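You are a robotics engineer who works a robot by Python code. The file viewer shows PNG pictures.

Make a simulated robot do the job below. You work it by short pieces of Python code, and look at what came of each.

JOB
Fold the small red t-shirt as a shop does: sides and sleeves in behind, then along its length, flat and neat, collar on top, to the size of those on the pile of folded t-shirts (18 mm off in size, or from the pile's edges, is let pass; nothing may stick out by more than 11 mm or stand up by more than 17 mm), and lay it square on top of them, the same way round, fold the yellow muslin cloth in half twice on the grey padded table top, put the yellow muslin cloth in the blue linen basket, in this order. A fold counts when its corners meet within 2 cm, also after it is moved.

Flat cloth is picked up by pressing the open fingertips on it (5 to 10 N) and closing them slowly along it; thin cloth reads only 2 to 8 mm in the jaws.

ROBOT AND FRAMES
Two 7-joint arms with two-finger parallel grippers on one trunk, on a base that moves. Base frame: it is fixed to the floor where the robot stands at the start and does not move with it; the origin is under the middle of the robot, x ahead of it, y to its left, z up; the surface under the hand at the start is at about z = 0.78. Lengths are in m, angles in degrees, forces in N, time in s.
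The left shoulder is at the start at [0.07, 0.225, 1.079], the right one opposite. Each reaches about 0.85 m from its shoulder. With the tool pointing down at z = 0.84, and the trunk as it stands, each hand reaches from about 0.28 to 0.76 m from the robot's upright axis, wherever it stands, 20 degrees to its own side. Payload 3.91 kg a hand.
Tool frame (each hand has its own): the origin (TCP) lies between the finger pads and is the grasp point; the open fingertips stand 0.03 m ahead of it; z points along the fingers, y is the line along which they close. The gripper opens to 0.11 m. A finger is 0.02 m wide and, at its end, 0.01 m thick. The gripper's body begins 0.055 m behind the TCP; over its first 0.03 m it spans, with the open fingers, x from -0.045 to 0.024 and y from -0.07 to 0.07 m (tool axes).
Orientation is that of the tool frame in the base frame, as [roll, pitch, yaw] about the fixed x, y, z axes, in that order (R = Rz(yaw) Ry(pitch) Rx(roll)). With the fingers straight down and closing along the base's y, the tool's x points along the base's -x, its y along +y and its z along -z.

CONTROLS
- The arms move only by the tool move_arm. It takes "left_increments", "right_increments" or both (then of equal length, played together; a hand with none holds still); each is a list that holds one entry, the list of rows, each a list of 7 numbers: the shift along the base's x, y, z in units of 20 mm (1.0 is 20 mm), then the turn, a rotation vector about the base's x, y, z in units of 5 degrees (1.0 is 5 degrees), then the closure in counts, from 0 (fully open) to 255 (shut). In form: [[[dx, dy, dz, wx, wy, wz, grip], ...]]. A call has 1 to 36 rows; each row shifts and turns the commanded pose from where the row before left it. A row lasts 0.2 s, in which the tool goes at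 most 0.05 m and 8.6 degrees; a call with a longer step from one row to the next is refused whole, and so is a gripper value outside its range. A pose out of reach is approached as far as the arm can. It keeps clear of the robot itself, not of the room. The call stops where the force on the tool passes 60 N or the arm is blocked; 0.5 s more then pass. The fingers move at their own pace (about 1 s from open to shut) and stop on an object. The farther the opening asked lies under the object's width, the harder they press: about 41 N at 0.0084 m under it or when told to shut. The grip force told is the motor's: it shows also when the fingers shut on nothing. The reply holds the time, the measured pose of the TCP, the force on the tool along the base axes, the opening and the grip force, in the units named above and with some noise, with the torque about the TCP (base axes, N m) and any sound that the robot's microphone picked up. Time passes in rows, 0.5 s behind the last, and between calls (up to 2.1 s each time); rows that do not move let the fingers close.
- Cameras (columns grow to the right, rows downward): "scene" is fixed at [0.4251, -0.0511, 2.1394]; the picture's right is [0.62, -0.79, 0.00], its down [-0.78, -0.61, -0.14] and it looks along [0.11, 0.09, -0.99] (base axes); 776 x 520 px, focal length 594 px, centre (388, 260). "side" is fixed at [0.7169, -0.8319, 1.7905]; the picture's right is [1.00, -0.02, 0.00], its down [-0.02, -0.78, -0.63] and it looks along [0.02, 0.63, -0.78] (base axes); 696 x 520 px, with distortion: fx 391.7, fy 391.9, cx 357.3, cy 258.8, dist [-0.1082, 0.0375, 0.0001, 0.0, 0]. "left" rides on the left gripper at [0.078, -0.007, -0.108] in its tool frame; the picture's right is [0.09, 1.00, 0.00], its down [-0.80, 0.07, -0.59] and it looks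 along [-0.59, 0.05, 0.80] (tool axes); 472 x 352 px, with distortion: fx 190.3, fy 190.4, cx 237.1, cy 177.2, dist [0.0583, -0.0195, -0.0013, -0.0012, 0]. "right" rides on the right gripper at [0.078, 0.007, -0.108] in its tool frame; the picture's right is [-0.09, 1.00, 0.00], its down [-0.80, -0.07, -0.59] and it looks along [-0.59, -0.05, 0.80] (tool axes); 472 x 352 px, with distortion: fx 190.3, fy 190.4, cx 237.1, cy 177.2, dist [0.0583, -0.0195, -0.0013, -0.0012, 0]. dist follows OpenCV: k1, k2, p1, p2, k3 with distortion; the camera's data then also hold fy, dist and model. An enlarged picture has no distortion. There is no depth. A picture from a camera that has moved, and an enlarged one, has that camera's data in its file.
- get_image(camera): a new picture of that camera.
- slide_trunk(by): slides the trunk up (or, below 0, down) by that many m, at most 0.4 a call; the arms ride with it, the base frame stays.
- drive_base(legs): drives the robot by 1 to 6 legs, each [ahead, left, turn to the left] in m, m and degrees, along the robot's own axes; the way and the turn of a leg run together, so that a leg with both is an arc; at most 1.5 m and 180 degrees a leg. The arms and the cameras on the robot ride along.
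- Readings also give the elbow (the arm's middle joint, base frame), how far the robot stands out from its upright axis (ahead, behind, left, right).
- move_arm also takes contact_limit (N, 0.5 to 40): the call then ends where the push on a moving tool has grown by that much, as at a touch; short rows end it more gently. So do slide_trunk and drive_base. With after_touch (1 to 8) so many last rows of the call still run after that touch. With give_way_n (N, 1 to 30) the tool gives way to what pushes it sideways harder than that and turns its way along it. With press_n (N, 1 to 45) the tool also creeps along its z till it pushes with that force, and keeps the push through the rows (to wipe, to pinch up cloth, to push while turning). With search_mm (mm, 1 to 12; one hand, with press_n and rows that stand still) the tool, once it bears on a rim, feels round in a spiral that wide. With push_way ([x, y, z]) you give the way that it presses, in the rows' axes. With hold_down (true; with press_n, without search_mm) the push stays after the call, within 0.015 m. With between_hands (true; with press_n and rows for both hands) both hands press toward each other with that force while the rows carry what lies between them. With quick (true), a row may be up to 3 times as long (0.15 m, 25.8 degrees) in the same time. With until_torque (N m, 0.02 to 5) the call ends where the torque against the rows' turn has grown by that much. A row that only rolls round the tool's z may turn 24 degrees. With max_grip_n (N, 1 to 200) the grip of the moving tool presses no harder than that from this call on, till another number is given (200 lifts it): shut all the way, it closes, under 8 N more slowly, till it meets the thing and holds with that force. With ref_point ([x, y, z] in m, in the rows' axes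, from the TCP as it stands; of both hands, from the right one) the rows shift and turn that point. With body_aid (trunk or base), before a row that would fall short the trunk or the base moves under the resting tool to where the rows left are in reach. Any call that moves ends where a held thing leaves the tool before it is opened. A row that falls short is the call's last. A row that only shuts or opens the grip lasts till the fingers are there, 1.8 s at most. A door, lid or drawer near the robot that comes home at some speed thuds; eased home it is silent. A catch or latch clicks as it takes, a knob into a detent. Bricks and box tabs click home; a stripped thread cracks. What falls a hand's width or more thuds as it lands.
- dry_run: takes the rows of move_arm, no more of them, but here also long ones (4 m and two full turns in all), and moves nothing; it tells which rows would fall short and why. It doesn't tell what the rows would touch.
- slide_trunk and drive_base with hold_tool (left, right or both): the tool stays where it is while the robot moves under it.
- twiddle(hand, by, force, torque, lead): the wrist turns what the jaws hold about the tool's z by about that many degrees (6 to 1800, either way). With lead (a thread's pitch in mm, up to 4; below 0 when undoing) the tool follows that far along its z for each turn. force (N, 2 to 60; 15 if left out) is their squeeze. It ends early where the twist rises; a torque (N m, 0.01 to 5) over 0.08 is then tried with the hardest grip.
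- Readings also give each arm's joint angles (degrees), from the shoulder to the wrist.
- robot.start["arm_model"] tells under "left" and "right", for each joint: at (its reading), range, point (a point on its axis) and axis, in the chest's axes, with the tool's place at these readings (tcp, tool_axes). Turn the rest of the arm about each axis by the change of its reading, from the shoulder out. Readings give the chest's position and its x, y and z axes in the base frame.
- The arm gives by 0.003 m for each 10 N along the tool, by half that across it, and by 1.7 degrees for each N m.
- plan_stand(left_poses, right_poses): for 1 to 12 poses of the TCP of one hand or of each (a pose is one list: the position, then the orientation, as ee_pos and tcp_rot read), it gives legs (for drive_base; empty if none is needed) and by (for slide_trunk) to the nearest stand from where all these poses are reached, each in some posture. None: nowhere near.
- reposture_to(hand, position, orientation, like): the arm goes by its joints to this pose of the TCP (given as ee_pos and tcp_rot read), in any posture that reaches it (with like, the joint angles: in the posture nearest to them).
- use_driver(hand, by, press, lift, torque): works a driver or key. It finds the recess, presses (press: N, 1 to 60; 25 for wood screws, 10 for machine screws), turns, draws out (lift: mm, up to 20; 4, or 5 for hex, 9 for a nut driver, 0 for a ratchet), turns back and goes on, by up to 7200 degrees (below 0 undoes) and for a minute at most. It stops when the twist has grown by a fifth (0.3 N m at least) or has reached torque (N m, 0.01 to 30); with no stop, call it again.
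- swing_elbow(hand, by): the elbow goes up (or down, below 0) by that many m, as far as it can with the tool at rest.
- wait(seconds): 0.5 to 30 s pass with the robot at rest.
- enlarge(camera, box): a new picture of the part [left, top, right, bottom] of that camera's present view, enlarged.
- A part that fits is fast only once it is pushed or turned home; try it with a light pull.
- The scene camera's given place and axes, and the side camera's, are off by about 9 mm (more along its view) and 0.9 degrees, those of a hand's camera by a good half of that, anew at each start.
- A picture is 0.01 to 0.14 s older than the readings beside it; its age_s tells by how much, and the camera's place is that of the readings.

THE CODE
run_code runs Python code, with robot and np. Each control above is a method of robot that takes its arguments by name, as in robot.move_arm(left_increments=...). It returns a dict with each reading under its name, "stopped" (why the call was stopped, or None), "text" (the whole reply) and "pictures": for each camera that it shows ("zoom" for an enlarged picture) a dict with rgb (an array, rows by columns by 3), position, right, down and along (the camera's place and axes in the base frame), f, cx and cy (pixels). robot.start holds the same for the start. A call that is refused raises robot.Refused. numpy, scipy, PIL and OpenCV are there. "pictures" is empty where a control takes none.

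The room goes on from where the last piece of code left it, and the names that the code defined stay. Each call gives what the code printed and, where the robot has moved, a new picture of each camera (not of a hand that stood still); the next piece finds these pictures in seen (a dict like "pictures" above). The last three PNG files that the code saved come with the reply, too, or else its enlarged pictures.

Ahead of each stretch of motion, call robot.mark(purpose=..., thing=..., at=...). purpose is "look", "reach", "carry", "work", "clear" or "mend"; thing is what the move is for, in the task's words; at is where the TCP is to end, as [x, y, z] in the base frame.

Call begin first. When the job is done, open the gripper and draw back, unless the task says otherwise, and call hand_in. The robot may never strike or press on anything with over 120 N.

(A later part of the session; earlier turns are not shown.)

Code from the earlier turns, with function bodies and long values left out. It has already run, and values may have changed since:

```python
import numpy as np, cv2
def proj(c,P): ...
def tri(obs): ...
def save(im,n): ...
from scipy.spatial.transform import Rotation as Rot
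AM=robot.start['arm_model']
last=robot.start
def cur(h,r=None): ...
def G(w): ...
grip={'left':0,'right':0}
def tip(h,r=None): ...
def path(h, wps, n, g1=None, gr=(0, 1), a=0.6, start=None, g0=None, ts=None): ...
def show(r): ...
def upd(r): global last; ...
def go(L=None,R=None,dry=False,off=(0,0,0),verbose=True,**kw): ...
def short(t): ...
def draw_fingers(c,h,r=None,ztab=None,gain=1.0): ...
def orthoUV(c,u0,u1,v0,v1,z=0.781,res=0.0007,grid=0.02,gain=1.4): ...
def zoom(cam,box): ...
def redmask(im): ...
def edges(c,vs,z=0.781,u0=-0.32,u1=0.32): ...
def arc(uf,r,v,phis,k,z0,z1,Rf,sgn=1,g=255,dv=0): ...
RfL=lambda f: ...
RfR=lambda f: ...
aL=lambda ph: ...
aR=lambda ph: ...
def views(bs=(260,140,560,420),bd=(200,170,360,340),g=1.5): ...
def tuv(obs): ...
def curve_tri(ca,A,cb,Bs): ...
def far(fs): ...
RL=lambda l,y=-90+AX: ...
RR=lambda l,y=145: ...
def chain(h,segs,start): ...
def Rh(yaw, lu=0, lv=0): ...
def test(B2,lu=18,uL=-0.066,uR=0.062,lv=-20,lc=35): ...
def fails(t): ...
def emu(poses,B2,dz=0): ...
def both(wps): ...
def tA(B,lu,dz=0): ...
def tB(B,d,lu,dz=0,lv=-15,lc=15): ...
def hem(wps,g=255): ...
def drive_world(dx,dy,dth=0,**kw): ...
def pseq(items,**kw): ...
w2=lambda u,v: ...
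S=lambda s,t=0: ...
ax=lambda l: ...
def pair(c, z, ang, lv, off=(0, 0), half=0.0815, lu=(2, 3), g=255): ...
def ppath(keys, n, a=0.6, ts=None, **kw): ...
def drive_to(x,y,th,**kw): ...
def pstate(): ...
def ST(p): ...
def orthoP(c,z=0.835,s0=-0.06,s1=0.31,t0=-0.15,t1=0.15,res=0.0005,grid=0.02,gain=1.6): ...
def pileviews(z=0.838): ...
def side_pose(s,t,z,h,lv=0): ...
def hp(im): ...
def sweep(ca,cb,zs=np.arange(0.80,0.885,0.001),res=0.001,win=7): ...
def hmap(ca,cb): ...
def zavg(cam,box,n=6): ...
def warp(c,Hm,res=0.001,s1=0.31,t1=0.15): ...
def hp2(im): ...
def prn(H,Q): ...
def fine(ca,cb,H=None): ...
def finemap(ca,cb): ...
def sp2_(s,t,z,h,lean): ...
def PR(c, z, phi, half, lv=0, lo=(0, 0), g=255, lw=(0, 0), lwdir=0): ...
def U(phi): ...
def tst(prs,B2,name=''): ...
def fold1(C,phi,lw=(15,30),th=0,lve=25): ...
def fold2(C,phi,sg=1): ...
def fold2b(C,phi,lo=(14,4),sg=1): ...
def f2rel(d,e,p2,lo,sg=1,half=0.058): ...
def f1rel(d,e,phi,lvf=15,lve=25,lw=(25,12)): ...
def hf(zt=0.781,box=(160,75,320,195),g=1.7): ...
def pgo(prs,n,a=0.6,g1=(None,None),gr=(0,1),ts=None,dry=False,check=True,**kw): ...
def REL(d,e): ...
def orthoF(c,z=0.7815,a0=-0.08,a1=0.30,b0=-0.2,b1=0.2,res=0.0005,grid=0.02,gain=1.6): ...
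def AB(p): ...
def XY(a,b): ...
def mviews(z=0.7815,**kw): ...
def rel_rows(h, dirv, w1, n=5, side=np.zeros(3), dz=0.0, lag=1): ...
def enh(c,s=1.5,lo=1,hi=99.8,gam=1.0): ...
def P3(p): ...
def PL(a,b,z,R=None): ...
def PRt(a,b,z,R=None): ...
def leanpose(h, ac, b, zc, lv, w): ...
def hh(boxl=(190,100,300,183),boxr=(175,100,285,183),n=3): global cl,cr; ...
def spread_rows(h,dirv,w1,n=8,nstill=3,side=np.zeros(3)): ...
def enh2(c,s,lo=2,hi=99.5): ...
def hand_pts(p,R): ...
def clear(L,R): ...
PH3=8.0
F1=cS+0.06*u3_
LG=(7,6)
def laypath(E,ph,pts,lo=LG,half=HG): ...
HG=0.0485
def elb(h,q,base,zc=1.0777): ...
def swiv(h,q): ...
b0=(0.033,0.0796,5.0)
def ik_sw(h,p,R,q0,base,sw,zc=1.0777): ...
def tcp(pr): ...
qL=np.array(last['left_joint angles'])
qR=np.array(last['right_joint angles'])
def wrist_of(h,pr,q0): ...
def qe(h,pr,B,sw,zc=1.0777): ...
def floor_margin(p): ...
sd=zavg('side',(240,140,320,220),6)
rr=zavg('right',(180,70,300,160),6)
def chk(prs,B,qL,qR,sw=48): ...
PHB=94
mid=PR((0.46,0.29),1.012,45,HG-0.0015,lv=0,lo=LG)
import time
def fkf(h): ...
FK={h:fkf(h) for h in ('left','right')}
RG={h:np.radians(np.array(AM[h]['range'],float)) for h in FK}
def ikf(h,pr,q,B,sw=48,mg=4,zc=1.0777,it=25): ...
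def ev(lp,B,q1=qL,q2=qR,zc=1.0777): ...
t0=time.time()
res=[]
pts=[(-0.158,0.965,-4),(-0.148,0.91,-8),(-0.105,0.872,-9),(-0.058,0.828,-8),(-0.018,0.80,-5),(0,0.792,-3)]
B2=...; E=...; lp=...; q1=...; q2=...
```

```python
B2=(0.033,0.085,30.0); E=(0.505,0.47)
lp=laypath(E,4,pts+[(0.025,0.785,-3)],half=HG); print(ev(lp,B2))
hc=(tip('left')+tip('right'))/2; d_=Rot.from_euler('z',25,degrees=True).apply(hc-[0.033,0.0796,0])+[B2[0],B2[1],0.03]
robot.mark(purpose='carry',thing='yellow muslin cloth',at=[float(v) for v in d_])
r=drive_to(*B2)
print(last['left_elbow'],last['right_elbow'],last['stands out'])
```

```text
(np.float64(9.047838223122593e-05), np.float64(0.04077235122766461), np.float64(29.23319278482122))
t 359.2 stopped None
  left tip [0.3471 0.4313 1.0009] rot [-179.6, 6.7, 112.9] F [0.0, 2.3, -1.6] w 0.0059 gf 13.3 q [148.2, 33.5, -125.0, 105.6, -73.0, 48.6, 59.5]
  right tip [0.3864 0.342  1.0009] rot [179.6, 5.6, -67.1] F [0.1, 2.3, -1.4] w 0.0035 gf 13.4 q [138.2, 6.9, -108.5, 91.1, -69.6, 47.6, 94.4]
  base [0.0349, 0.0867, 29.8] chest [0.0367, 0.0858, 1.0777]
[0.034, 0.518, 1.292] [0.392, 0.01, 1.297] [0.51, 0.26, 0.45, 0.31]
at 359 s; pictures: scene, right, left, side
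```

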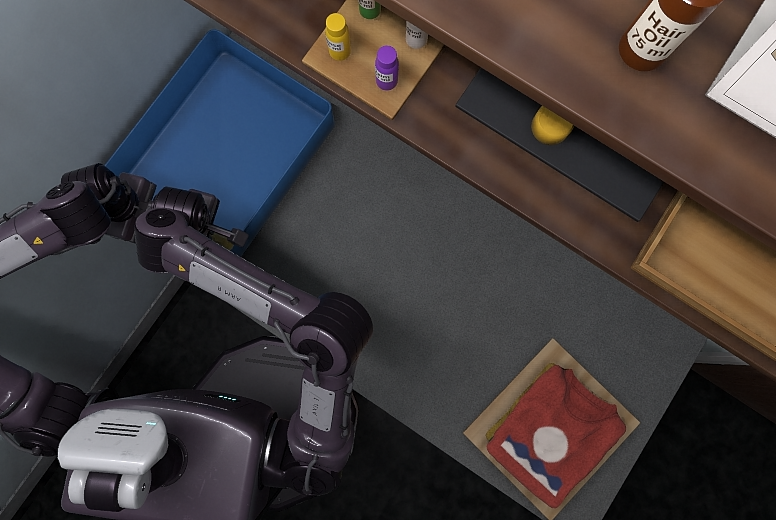

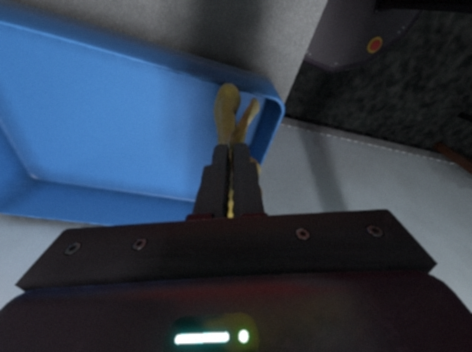

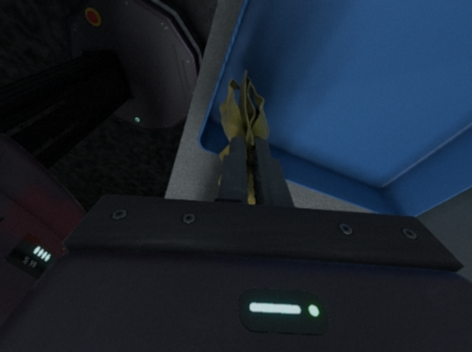

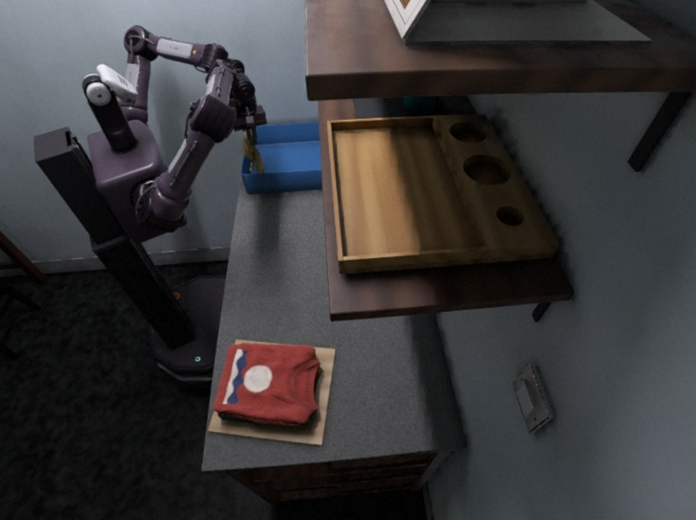

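```python
E=(0.51,0.472); PHB=4
first=PR((0.366,0.435),0.995,12,HG,lv=-1,lo=LG)
pts=[(-0.143,0.95,-3),(-0.136,0.908,-6),(-0.10,0.872,-8),(-0.058,0.832,-8),(-0.018,0.808,-6)]
lp=[first]+laypath(E,PHB,pts,half=HG); print(ev(lp,tuple(last['robot x, y, heading'])))
robot.mark(purpose='carry',thing='yellow muslin cloth',at=[E[0],E[1],0.82])
r=pgo(lp,26,a=0.4)
print(last['left_elbow'],last['right_elbow'])
F1_old,PH3_old=F1.copy(),PH3
PH3=PHB; u1=np.array([np.cos(np.radians(PH3)),np.sin(np.radians(PH3))]); n1=np.array([-u1[1],u1[0]]); F1=np.array(E)-0.11*u1; uA=np.r_[u1,0]; nB=np.r_[n1,0]
print(P3(tip('left')),P3(tip('right')))
hf(zt=0.785,box=(60,40,410,230),g=1.7)
cS=zavg('scene',(125,135,275,245),4); cD=zavg('side',(235,125,325,195),4)
kw=dict(a0=-0.05,a1=0.17,b0=-0.12,b1=0.12,res=0.0003,grid=0.01)
save(np.hstack([orthoF(cS,0.788,gain=1.5,**kw),orthoF(cD,0.788,gain=1.9,**kw)]),'m.png')
```

```text
(np.float64(1.071870967631796e-05), np.float64(0.03618232511970172), np.float64(42.50277667565403))
sep 0.0969..0.0973
t 365.4 stopped None
  left tip [0.4886 0.5198 0.8079] rot [-174.0, 6.9, 94.8] F [2.3, 1.4, -2.1] w 0.0059 gf 12.6 q [109.2, 6.3, -137.9, 51.3, -68.4, 51.0, 18.2]
  right tip [0.4944 0.4236 0.8075] rot [174.1, 6.0, -86.5] F [1.4, 1.4, -2.7] w 0.0035 gf 13.7 q [109.7, -7.7, -125.2, 58.1, -58.5, 41.1, 98.4]
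  base [0.0349, 0.0868, 29.8] chest [0.0376, 0.0875, 1.0776]
[0.222, 0.474, 1.162] [0.422, 0.112, 1.166]
[0.092  0.0491 0.8079] [ 0.0911 -0.0472  0.8075]
at 365 s; pictures: scene, right, left, side, hz.png, m.png
```

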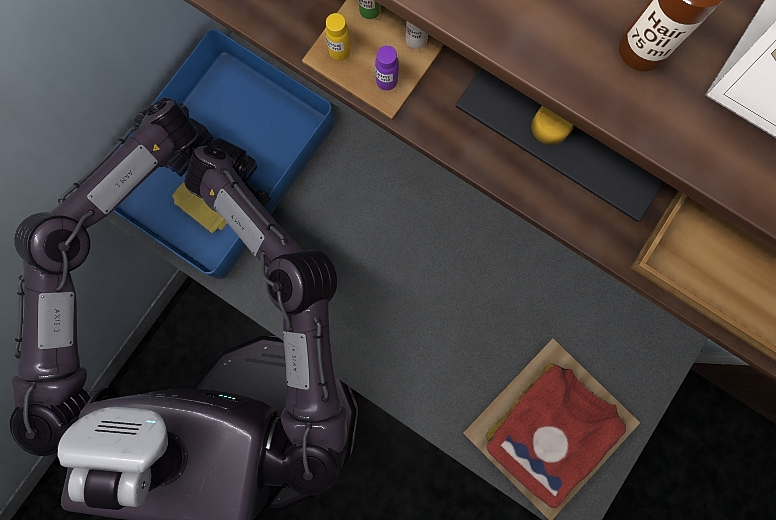

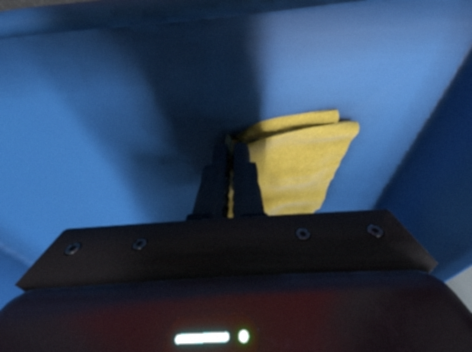

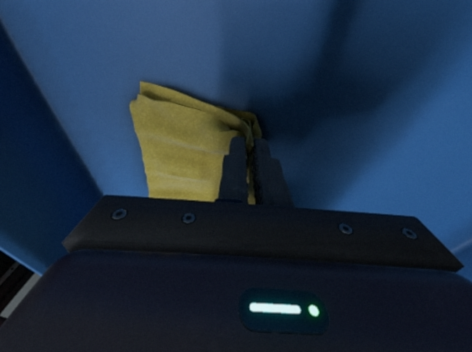

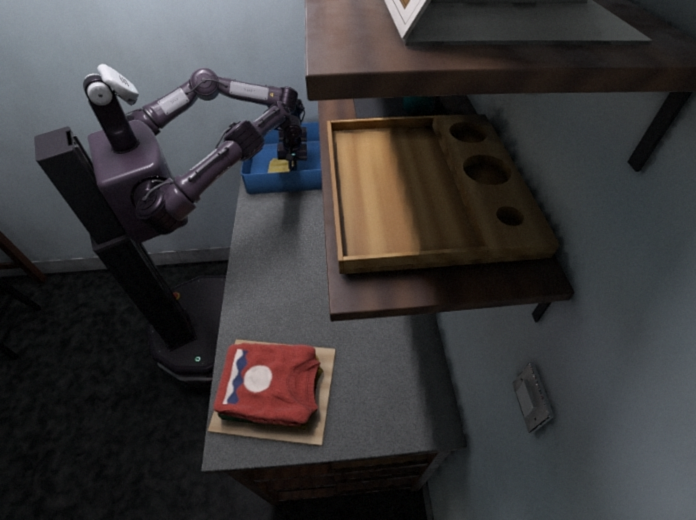

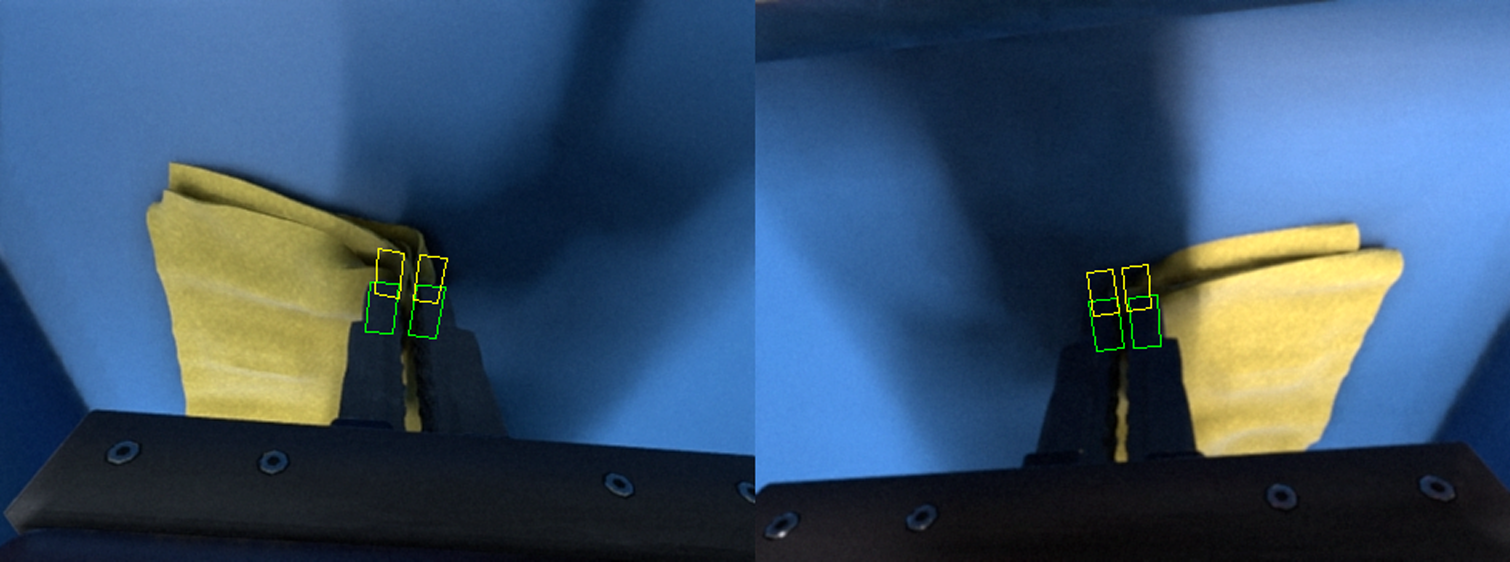

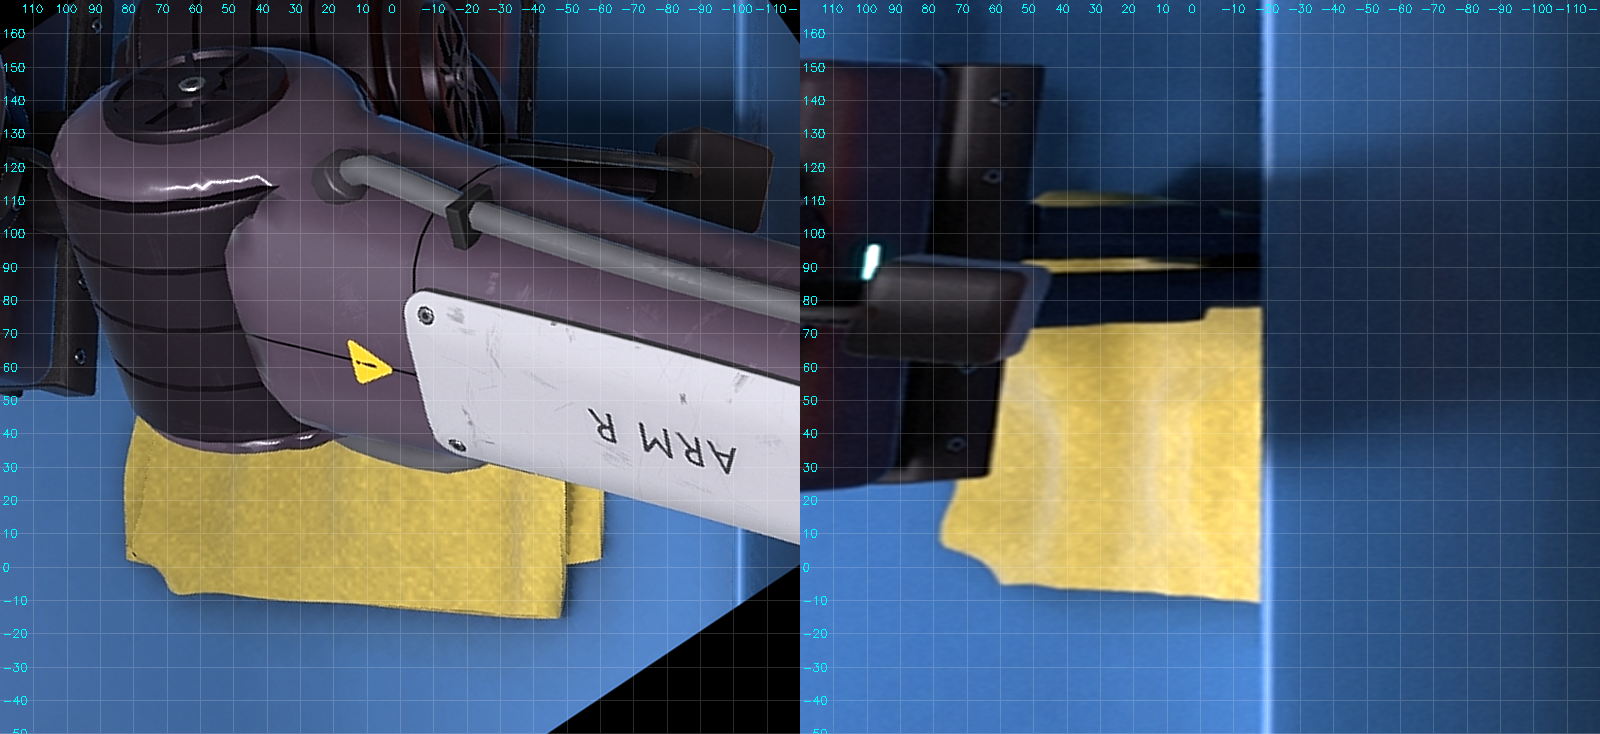

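```python
rr=zavg('right',(290,90,390,165),4); ll=zavg('left',(105,65,205,140),4)
def tipfind(c,pick):
    im=c['rgb']; m=(im[...,0]>im[...,2]*1.25)&(im[...,1]>im[...,2]*1.15); ys,xs=np.nonzero(m); k=np.argmax(pick(xs,ys)); return np.array([xs[k],ys[k]],float)
uL=tipfind(ll,lambda x,y:-y-0.3*x); 
uS=proj(cS,np.r_[XY(0.002,0.0825),0.788])[0]; P,e=tri([(ll,uL),(cS,uS)]); print('lower R tip',P3(P),e)
prs=[PR(XY(0.108,0.001),0.800,PH3,HG,lv=-3,lo=LG),PR(XY(0.123,0.001),0.7945,PH3,HG,lv=1,lo=LG)]
print(ev(prs+[PR(XY(0.143,0.001),0.787,PH3,HG,lv=1,lo=LG)],tuple(last['robot x, y, heading'])))
robot.mark(purpose='carry',thing='yellow muslin cloth',at=[float(v) for v in np.r_[XY(0.123,0.001),0.8245]])
r=pgo(prs,7,a=0.4)
print(P3(tip('left')),P3(tip('right')))
hf(zt=0.785,box=(60,40,410,230),g=1.7)
def bviews(z=0.787,**k):
    global cS,cD
    cS=zavg('scene',(135,125,275,245),4); cD=zavg('side',(240,130,330,195),4)
    kw=dict(a0=-0.03,a1=0.18,b0=-0.10,b1=0.12,res=0.00028,grid=0.01); kw.update(k)
    save(np.hstack([orthoF(cS,z,gain=1.5,**kw),orthoF(cD,z,gain=1.9,**kw)]),'m.png')
bviews()
```

```text
lower R tip [0.0035 0.082  0.7864] [array([-11.4,  -6.9]), array([ 3.9, -1.1])]
(np.float64(1.1648752789646653e-05), np.float64(0.10217831014425828), np.float64(34.73895744351362))
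sep 0.0965..0.0971
t 367.2 stopped None
  left tip [0.5196 0.5222 0.7953] rot [179.1, 7.1, 93.6] F [0.6, 1.4, -0.4] w 0.0059 gf 13.4 q [106.0, 8.6, -131.4, 49.6, -65.1, 43.2, 18.4]
  right tip [0.5267 0.4253 0.796 ] rot [-179.2, 6.0, -86.2] F [-2.0, 1.8, 3.1] w 0.0035 gf 14.7 q [109.0, -8.8, -127.8, 56.3, -57.4, 36.0, 97.7]
  base [0.0348, 0.0868, 29.8] chest [0.0372, 0.0871, 1.0762]
[0.1231 0.0494 0.7953] [ 0.1234 -0.0478  0.796 ]
at 367 s; pictures: scene, right, left, side, hz.png, m.png
```

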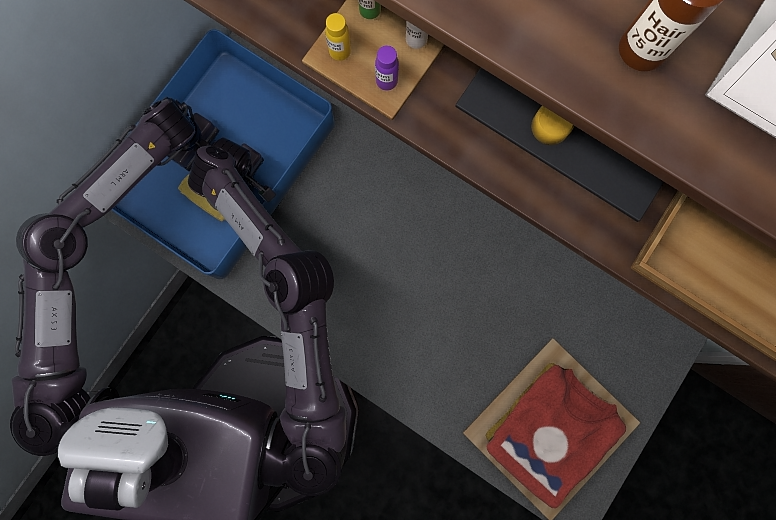

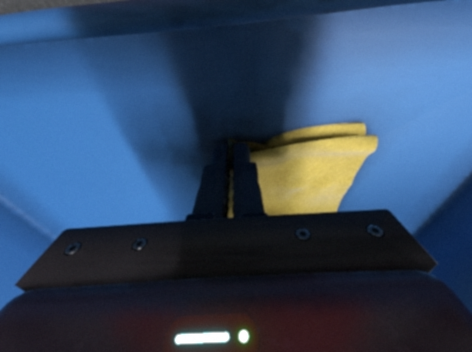

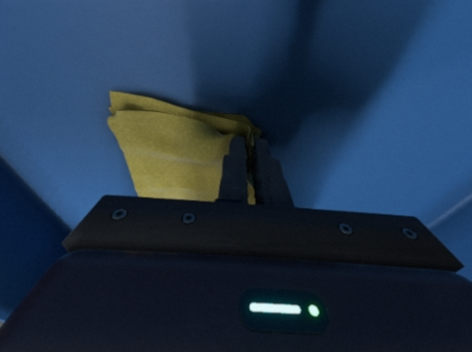

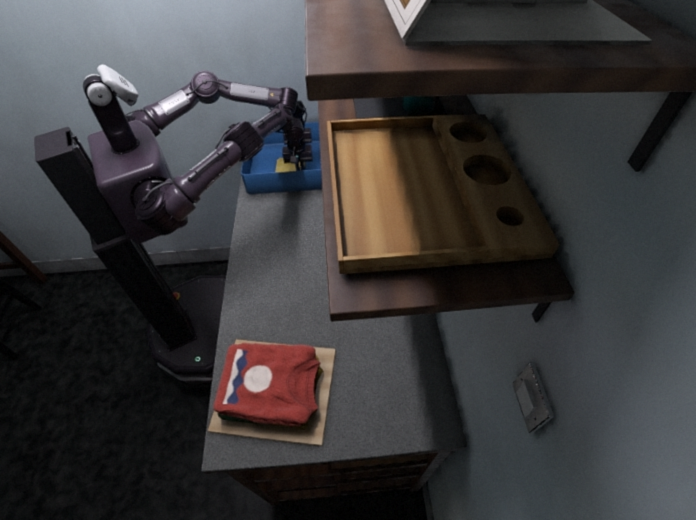

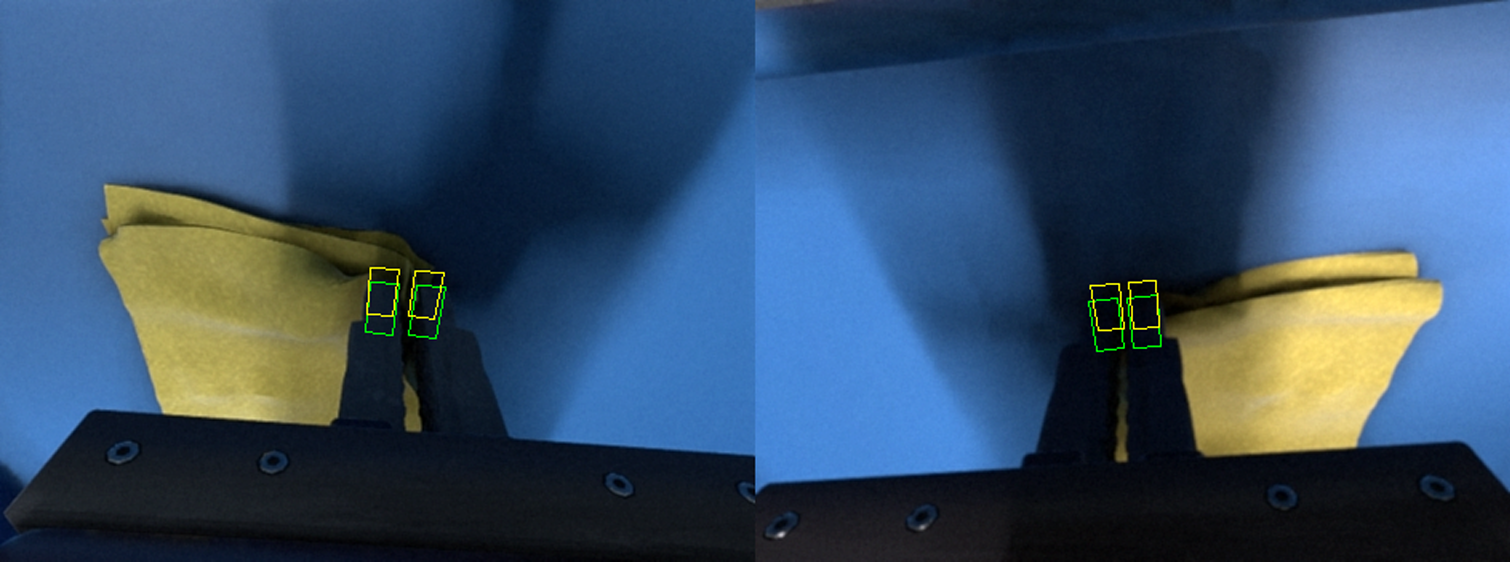

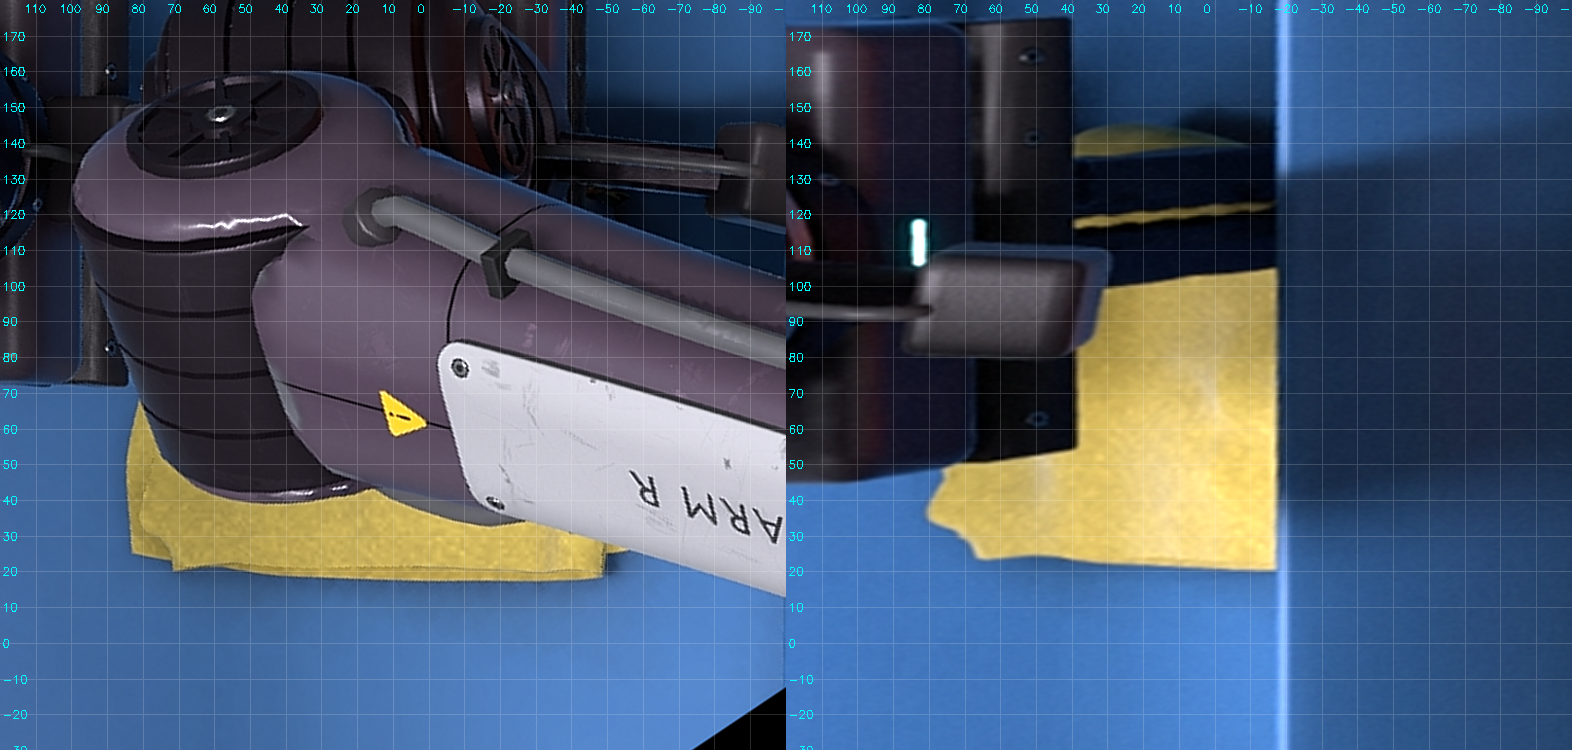

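```python
l1=zavg('left',(92,80,162,132),10); l2=zavg('left',(140,85,270,182),10); r1=zavg('right',(330,105,400,157),8)
save(cv2.resize(np.hstack([np.clip(l1['rgb']*2.2,0,255),np.clip(r1['rgb']*1.3,0,255)]).astype(np.uint8),None,fx=1.7,fy=1.7,interpolation=cv2.INTER_CUBIC),'a.png')
save(cv2.resize(np.clip(l2['rgb']*2.8,0,255).astype(np.uint8),None,fx=2.6,fy=2.6,interpolation=cv2.INTER_CUBIC),'b.png')
cS=zavg('scene',(165,170,235,230),8)
kw=dict(a0=0.0,a1=0.07,b0=0.035,b1=0.105,res=0.00013,grid=0.01)
save(np.hstack([orthoF(cS,0.794,gain=1.6,**kw),orthoF(l1,0.794,gain=2.2,**kw)]),'c.png')
```

```text
at 367 s; pictures: a.png, b.png, c.png
```

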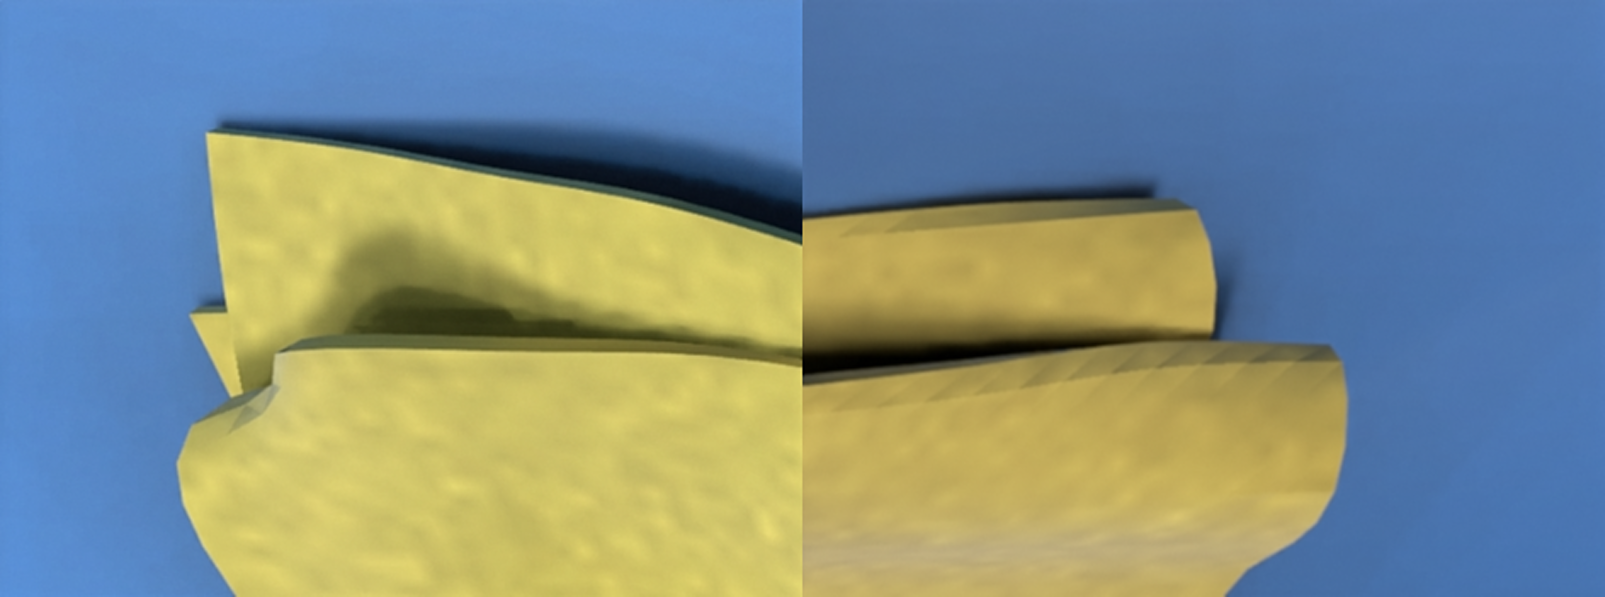

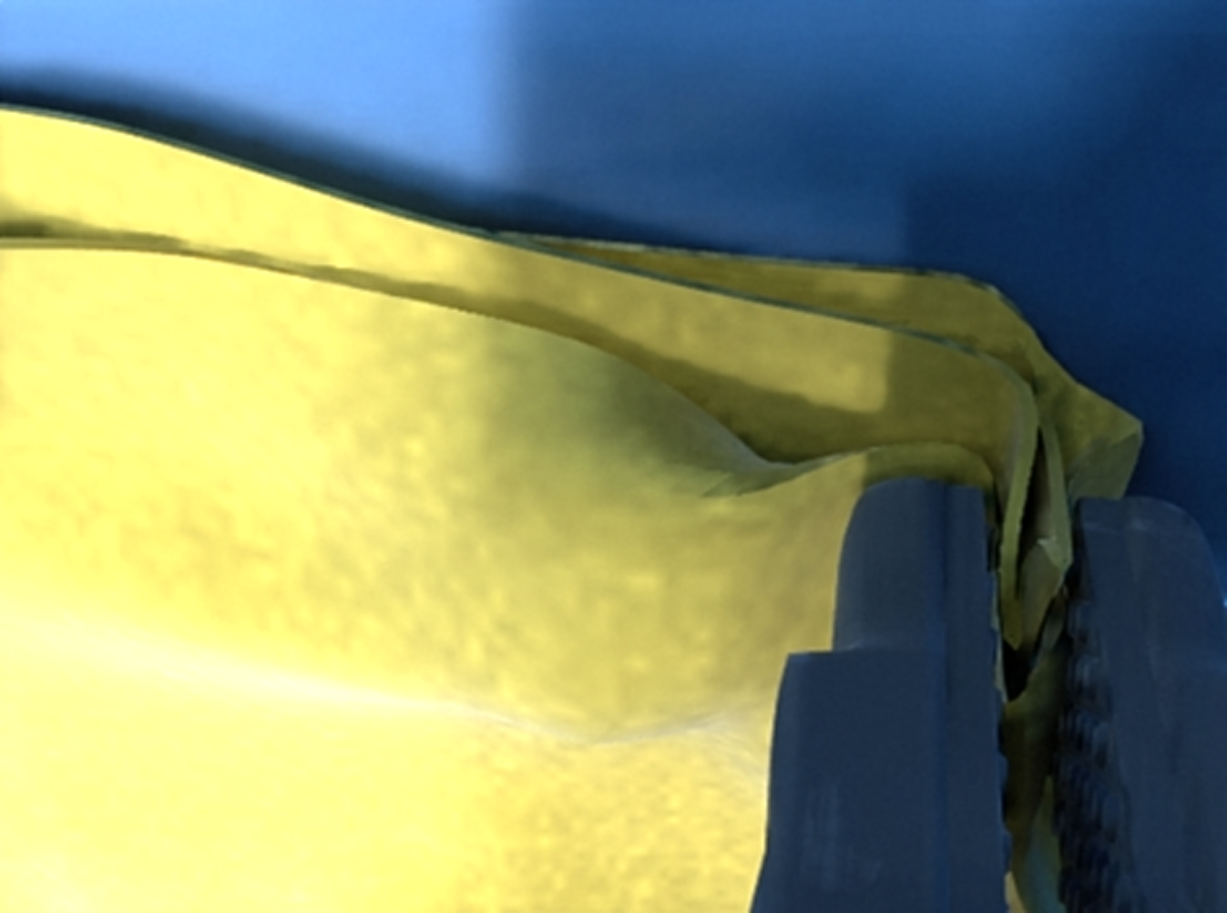

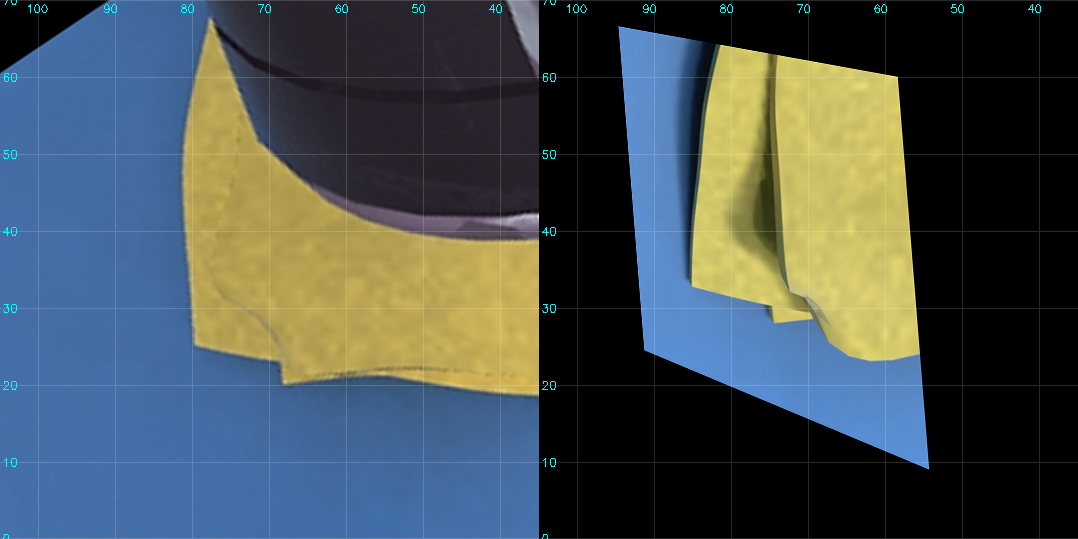

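```python
w1=0.042
def open_rows(h,w1,n=7):
    w0=last[h+'_gripper_width']; ws=np.r_[np.linspace(0.014,w1,n),w1,w1]
    fr=(np.r_[w0,w0,ws[:-1]]-w0)/(w1-w0); d=np.diff(fr); s_=uA*(w1-w0)/2
    return [[[float(v) for v in s_*k/0.02]+[0,0,0,int(G(w))] for k,w in zip(d,ws)]]
Lr=open_rows('left',w1); Rr=open_rows('right',w1)
print(short(robot.dry_run(left_increments=Lr,right_increments=Rr)['text']))
robot.mark(purpose='clear',thing='yellow muslin cloth',at=[float(v) for v in np.r_[XY(0.142,0.001),0.823]])
r=upd(robot.move_arm(left_increments=Lr,right_increments=Rr,press_n=3.5,push_way=[0,0,-1])); grip['left']=grip['right']=G(w1); show(r)
print(P3(tip('left')),P3(tip('right')))
hf(zt=0.788,box=(60,40,410,230),g=1.9)
bviews(0.79)
```

```text
OK
t 369.6 stopped None
  left tip [0.537  0.5236 0.7899] rot [179.4, 7.2, 94.0] F [-0.4, 0.2, 3.8] w 0.0421 gf 0.9 q [102.9, 2.4, -136.6, 39.3, -64.3, 49.7, 17.1]
  right tip [0.5456 0.4265 0.7877] rot [-179.2, 5.9, -86.0] F [-1.4, 2.1, 2.0] w 0.0417 gf 0.1 q [106.7, -10.6, -130.8, 50.3, -56.6, 38.7, 94.9]
  base [0.0348, 0.0868, 29.8] chest [0.0368, 0.0867, 1.0762]
[0.1405 0.0496 0.7899] [ 0.1423 -0.0479  0.7877]
at 370 s; pictures: scene, right, left, side, hz.png, m.png
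```

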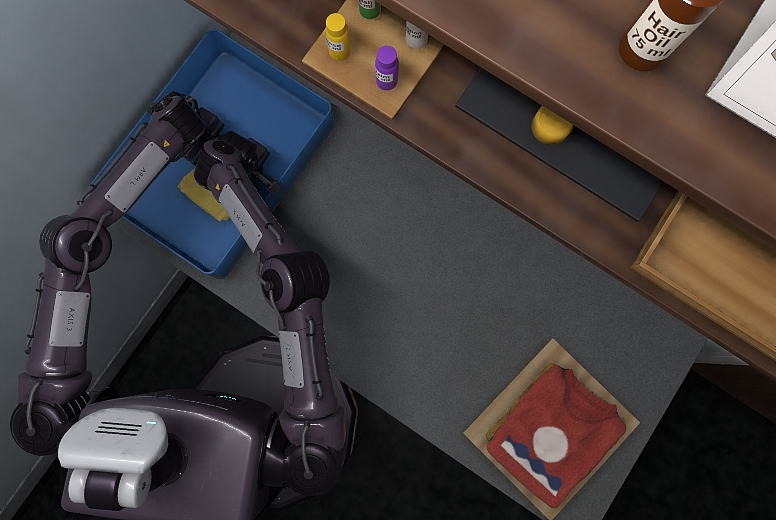

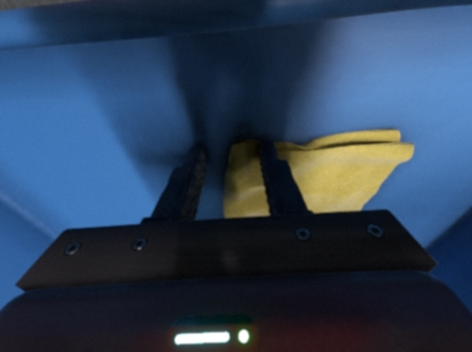

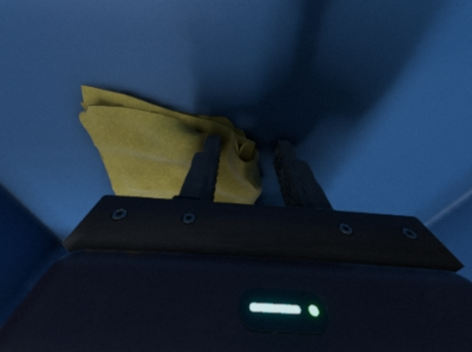

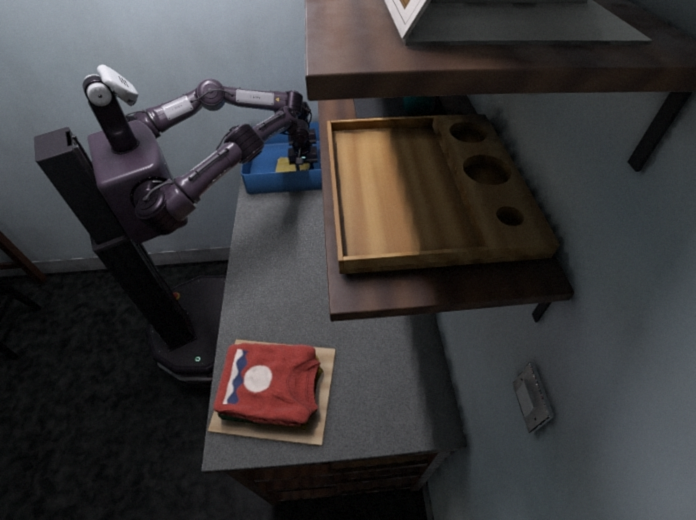

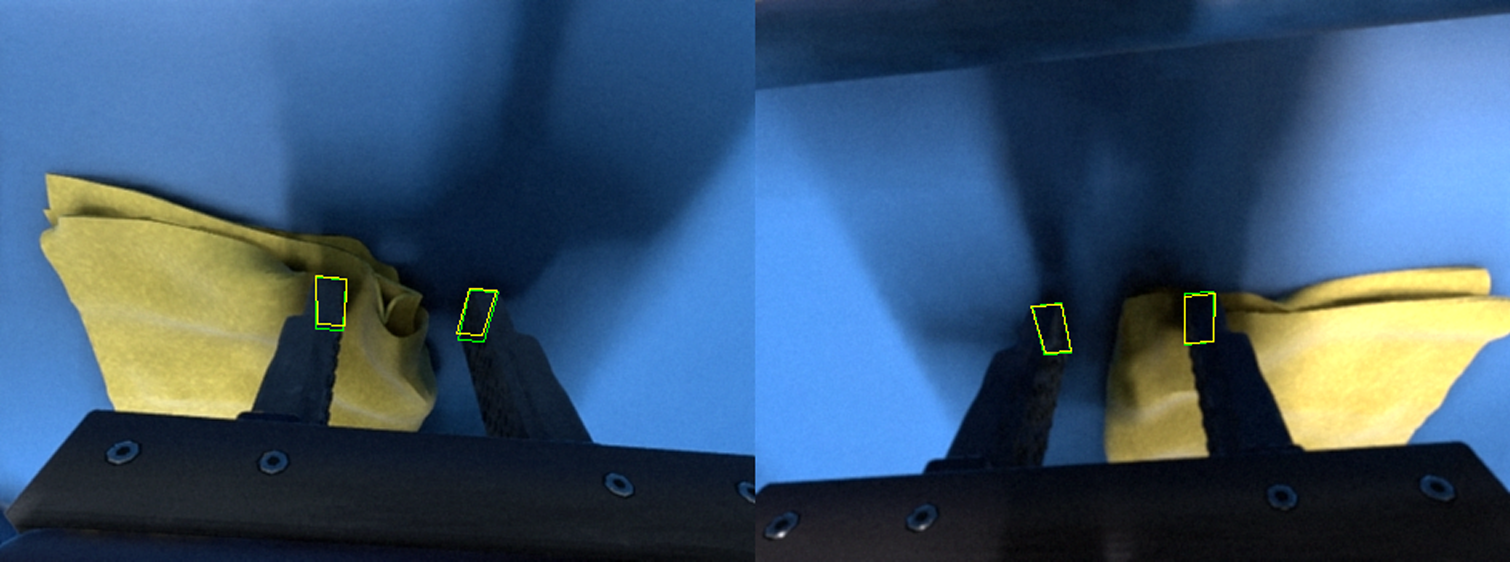

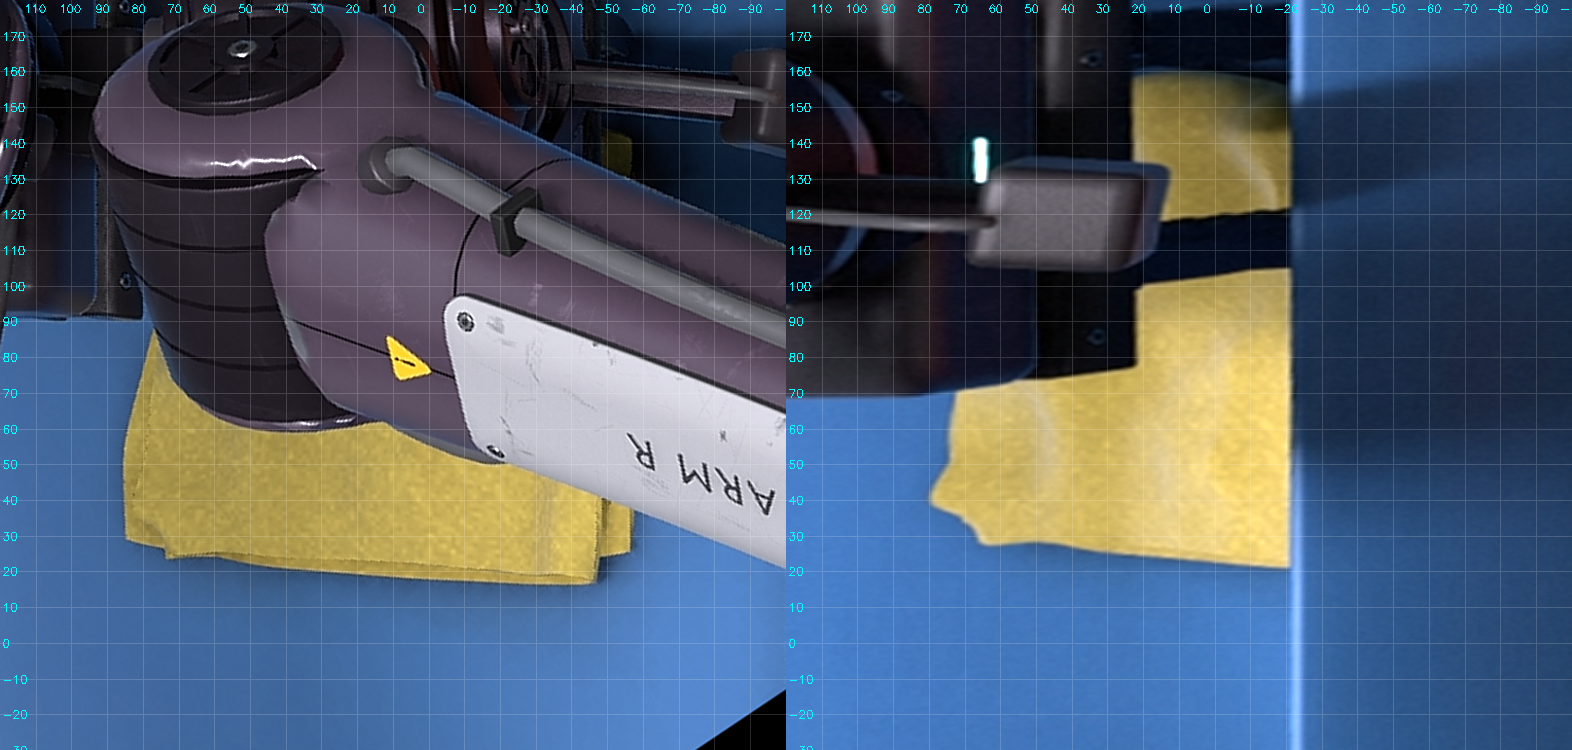

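```python
T=np.array([0.030,0.085]); dd=np.array([0.0,-1.0])
wB=0.040
cB=T+dd*(0.006+wB/2)+np.array([-0.005,0])
pL=PR(XY(*cB),0.806,PH3-90,0.0,lv=3.0)[0]
y=pL[1].apply([0,1,0]); y=y*np.sign(y@(-nB)); print('dz toward inner',y[2],pL[0],pL[1].as_euler('xyz',degrees=True))
pl,Rl=tip('left'),cur('left')[1]; pr,Rr=tip('right'),cur('right')[1]
Rrest=Rr
R=path('right',[(pr+[0,0,0.035],Rr),(pr+[-0.005,-0.035,0.115],Rr),(np.array([0.52,0.28,0.94]),Rr),(np.array([0.50,0.13,0.95]),Rrest)],19,g1=0,gr=(0.45,1),a=0.4,ts=[0.16,0.42,0.7,1])
L=path('left',[(pl+[0,0,0.035],Rl),(pl+[-0.02,0.003,0.05],Rl),(pL[0]+[0.012,0,0.022],pL[1]),(pL[0],pL[1])],24,g1=G(wB),a=0.3,ts=[0.14,0.3,0.88,1])
R=R+[R[-1]]*(len(L)-len(R))
t=go(L,R,dry=True); print(short(t),fails(t),[float(round(clear([l],[r_]),3)) for l,r_ in zip(L,R)])
B=tuple(last['robot x, y, heading']); q1=np.array(last['left_joint angles'])
for l in L[::3]+[L[-1]]:
    q1,e1,El=ikf('left',l,q1,B); print(l[0].round(3),q1.round(0),round(e1,4),El.round(3),round(0.657+0.068*El[0]-El[1]-0.083,3))
print([r_[0].round(3).tolist() for r_ in R[:14]])
```

```text
dz toward inner 0.05233595624294396 [0.4211 0.5249 0.806 ] [177.   0.   4.]
OK {} [0.025, 0.026, 0.025, 0.025, 0.031, 0.043, 0.054, 0.065, 0.08, 0.102, 0.127, 0.156, 0.176, 0.197, 0.219, 0.241, 0.264, 0.286, 0.306, 0.309, 0.308, 0.31, 0.312, 0.314]
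[0.537 0.524 0.8  ] [ 104.    2. -139.   40.  -63.   52.   19.] 0.0 [0.241 0.461 1.136] 0.13
[0.537 0.524 0.825] [ 107.    2. -141.   42.  -62.   55.   20.] 0.0 [0.238 0.458 1.153] 0.132
[0.522 0.526 0.839] [ 104.    5. -125.   37.  -80.   42.    5.] 0.0 [0.234 0.471 1.142] 0.118
[0.502 0.526 0.84 ] [ 106.   12. -120.   48.  -80.   36.   -7.] 0.0 [0.212 0.498 1.152] 0.091
[0.48  0.526 0.838] [ 107.   17. -117.   58.  -80.   31.  -26.] 0.0 [0.191 0.52  1.157] 0.067
[0.459 0.525 0.835] [ 111.   22. -120.   68.  -76.   31.  -42.] 0.0 [0.17  0.534 1.171] 0.051
[0.44  0.525 0.83 ] [ 114.   25. -123.   76.  -72.   30.  -57.] 0.0 [0.152 0.543 1.182] 0.041
[0.427 0.525 0.82 ] [ 115.   27. -125.   81.  -69.   28.  -64.] 0.0 [0.141 0.55  1.185] 0.034
[0.421 0.525 0.806] [ 115.   28. -127.   83.  -67.   27.  -63.] 0.0 [0.138 0.553 1.181] 0.03
[[0.546, 0.427, 0.794], [0.546, 0.427, 0.803], [0.546, 0.427, 0.813], [0.546, 0.426, 0.826], [0.545, 0.423, 0.843], [0.544, 0.416, 0.863], [0.543, 0.406, 0.883], [0.541, 0.394, 0.9], [0.538, 0.379, 0.911], [0.534, 0.356, 0.922], [0.529, 0.329, 0.931], [0.523, 0.3, 0.937], [0.519, 0.273, 0.941], [0.515, 0.246, 0.944]]
at 370 s; pictures: scene, side
```

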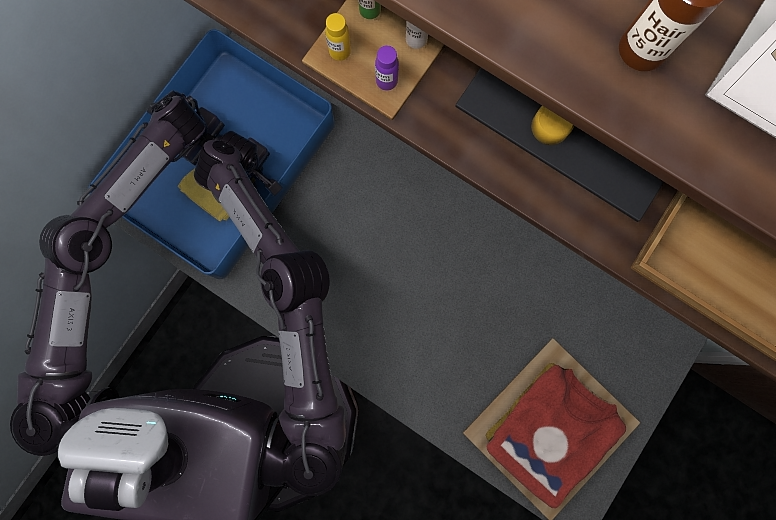

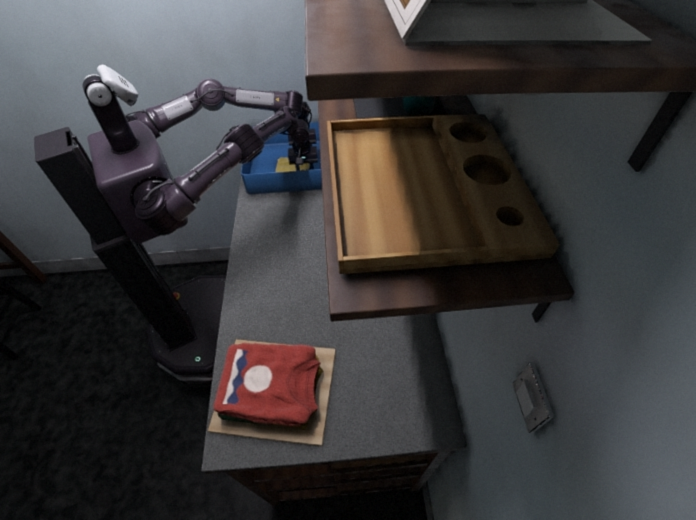

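```python
L=path('left',[(pl+[0,0,0.035],Rl),(pl+[-0.02,0.003,0.05],Rl),(pL[0]+[0.02,0.008,0.022],pL[1])],22,g1=G(wB),a=0.3,ts=[0.15,0.32,1])
R=R[:22]
t=go(L,R,dry=True); print(short(t),fails(t),clear(L,R))
if not fails(t):
    robot.mark(purpose='clear',thing='yellow muslin cloth',at=[float(v) for v in L[-1][0]+[0,0,0.03]])
    r=go(L,R); print(last['left_elbow'],swiv('left',last['left_joint angles']),P3(tip('left')))
    cS=zavg('scene',(150,130,280,245),8); ll=zavg('left',(170,20,450,230),6)
    kw=dict(a0=-0.01,a1=0.18,b0=-0.08,b1=0.11,res=0.00025,grid=0.01)
    save(np.hstack([orthoF(cS,0.788,gain=1.5,**kw),orthoF(ll,0.787,gain=2.0,**kw)]),'c.png')
    save(cv2.resize(draw_fingers(ll,'left',ztab=0.786,gain=2.0),None,fx=2.6,fy=2.6,interpolation=cv2.INTER_CUBIC),'hz.png')
```

```text
OK {} 0.024803808975485894
t 374.5 stopped None
  left tip [0.4415 0.5321 0.8253] rot [176.5, -0.1, 3.6] F [1.7, 0.9, -2.8] w 0.039 gf 0.1 q [117.0, 24.5, -129.3, 77.3, -66.5, 32.6, -65.2]
  right tip [0.5006 0.1297 0.9479] rot [-179.2, 6.1, -86.1] F [0.9, 2.8, -1.4] w 0.11 gf 0.0 q [143.5, 47.6, -122.2, 117.9, -76.3, 33.4, 92.2]
  base [0.0349, 0.0868, 29.8] chest [0.0371, 0.0858, 1.0779]
[0.148, 0.536, 1.193] (43.5, 0.179, 0.51) [0.0458 0.0647 0.8253]
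at 374 s; pictures: scene, right, left, side, c.png, hz.png
```

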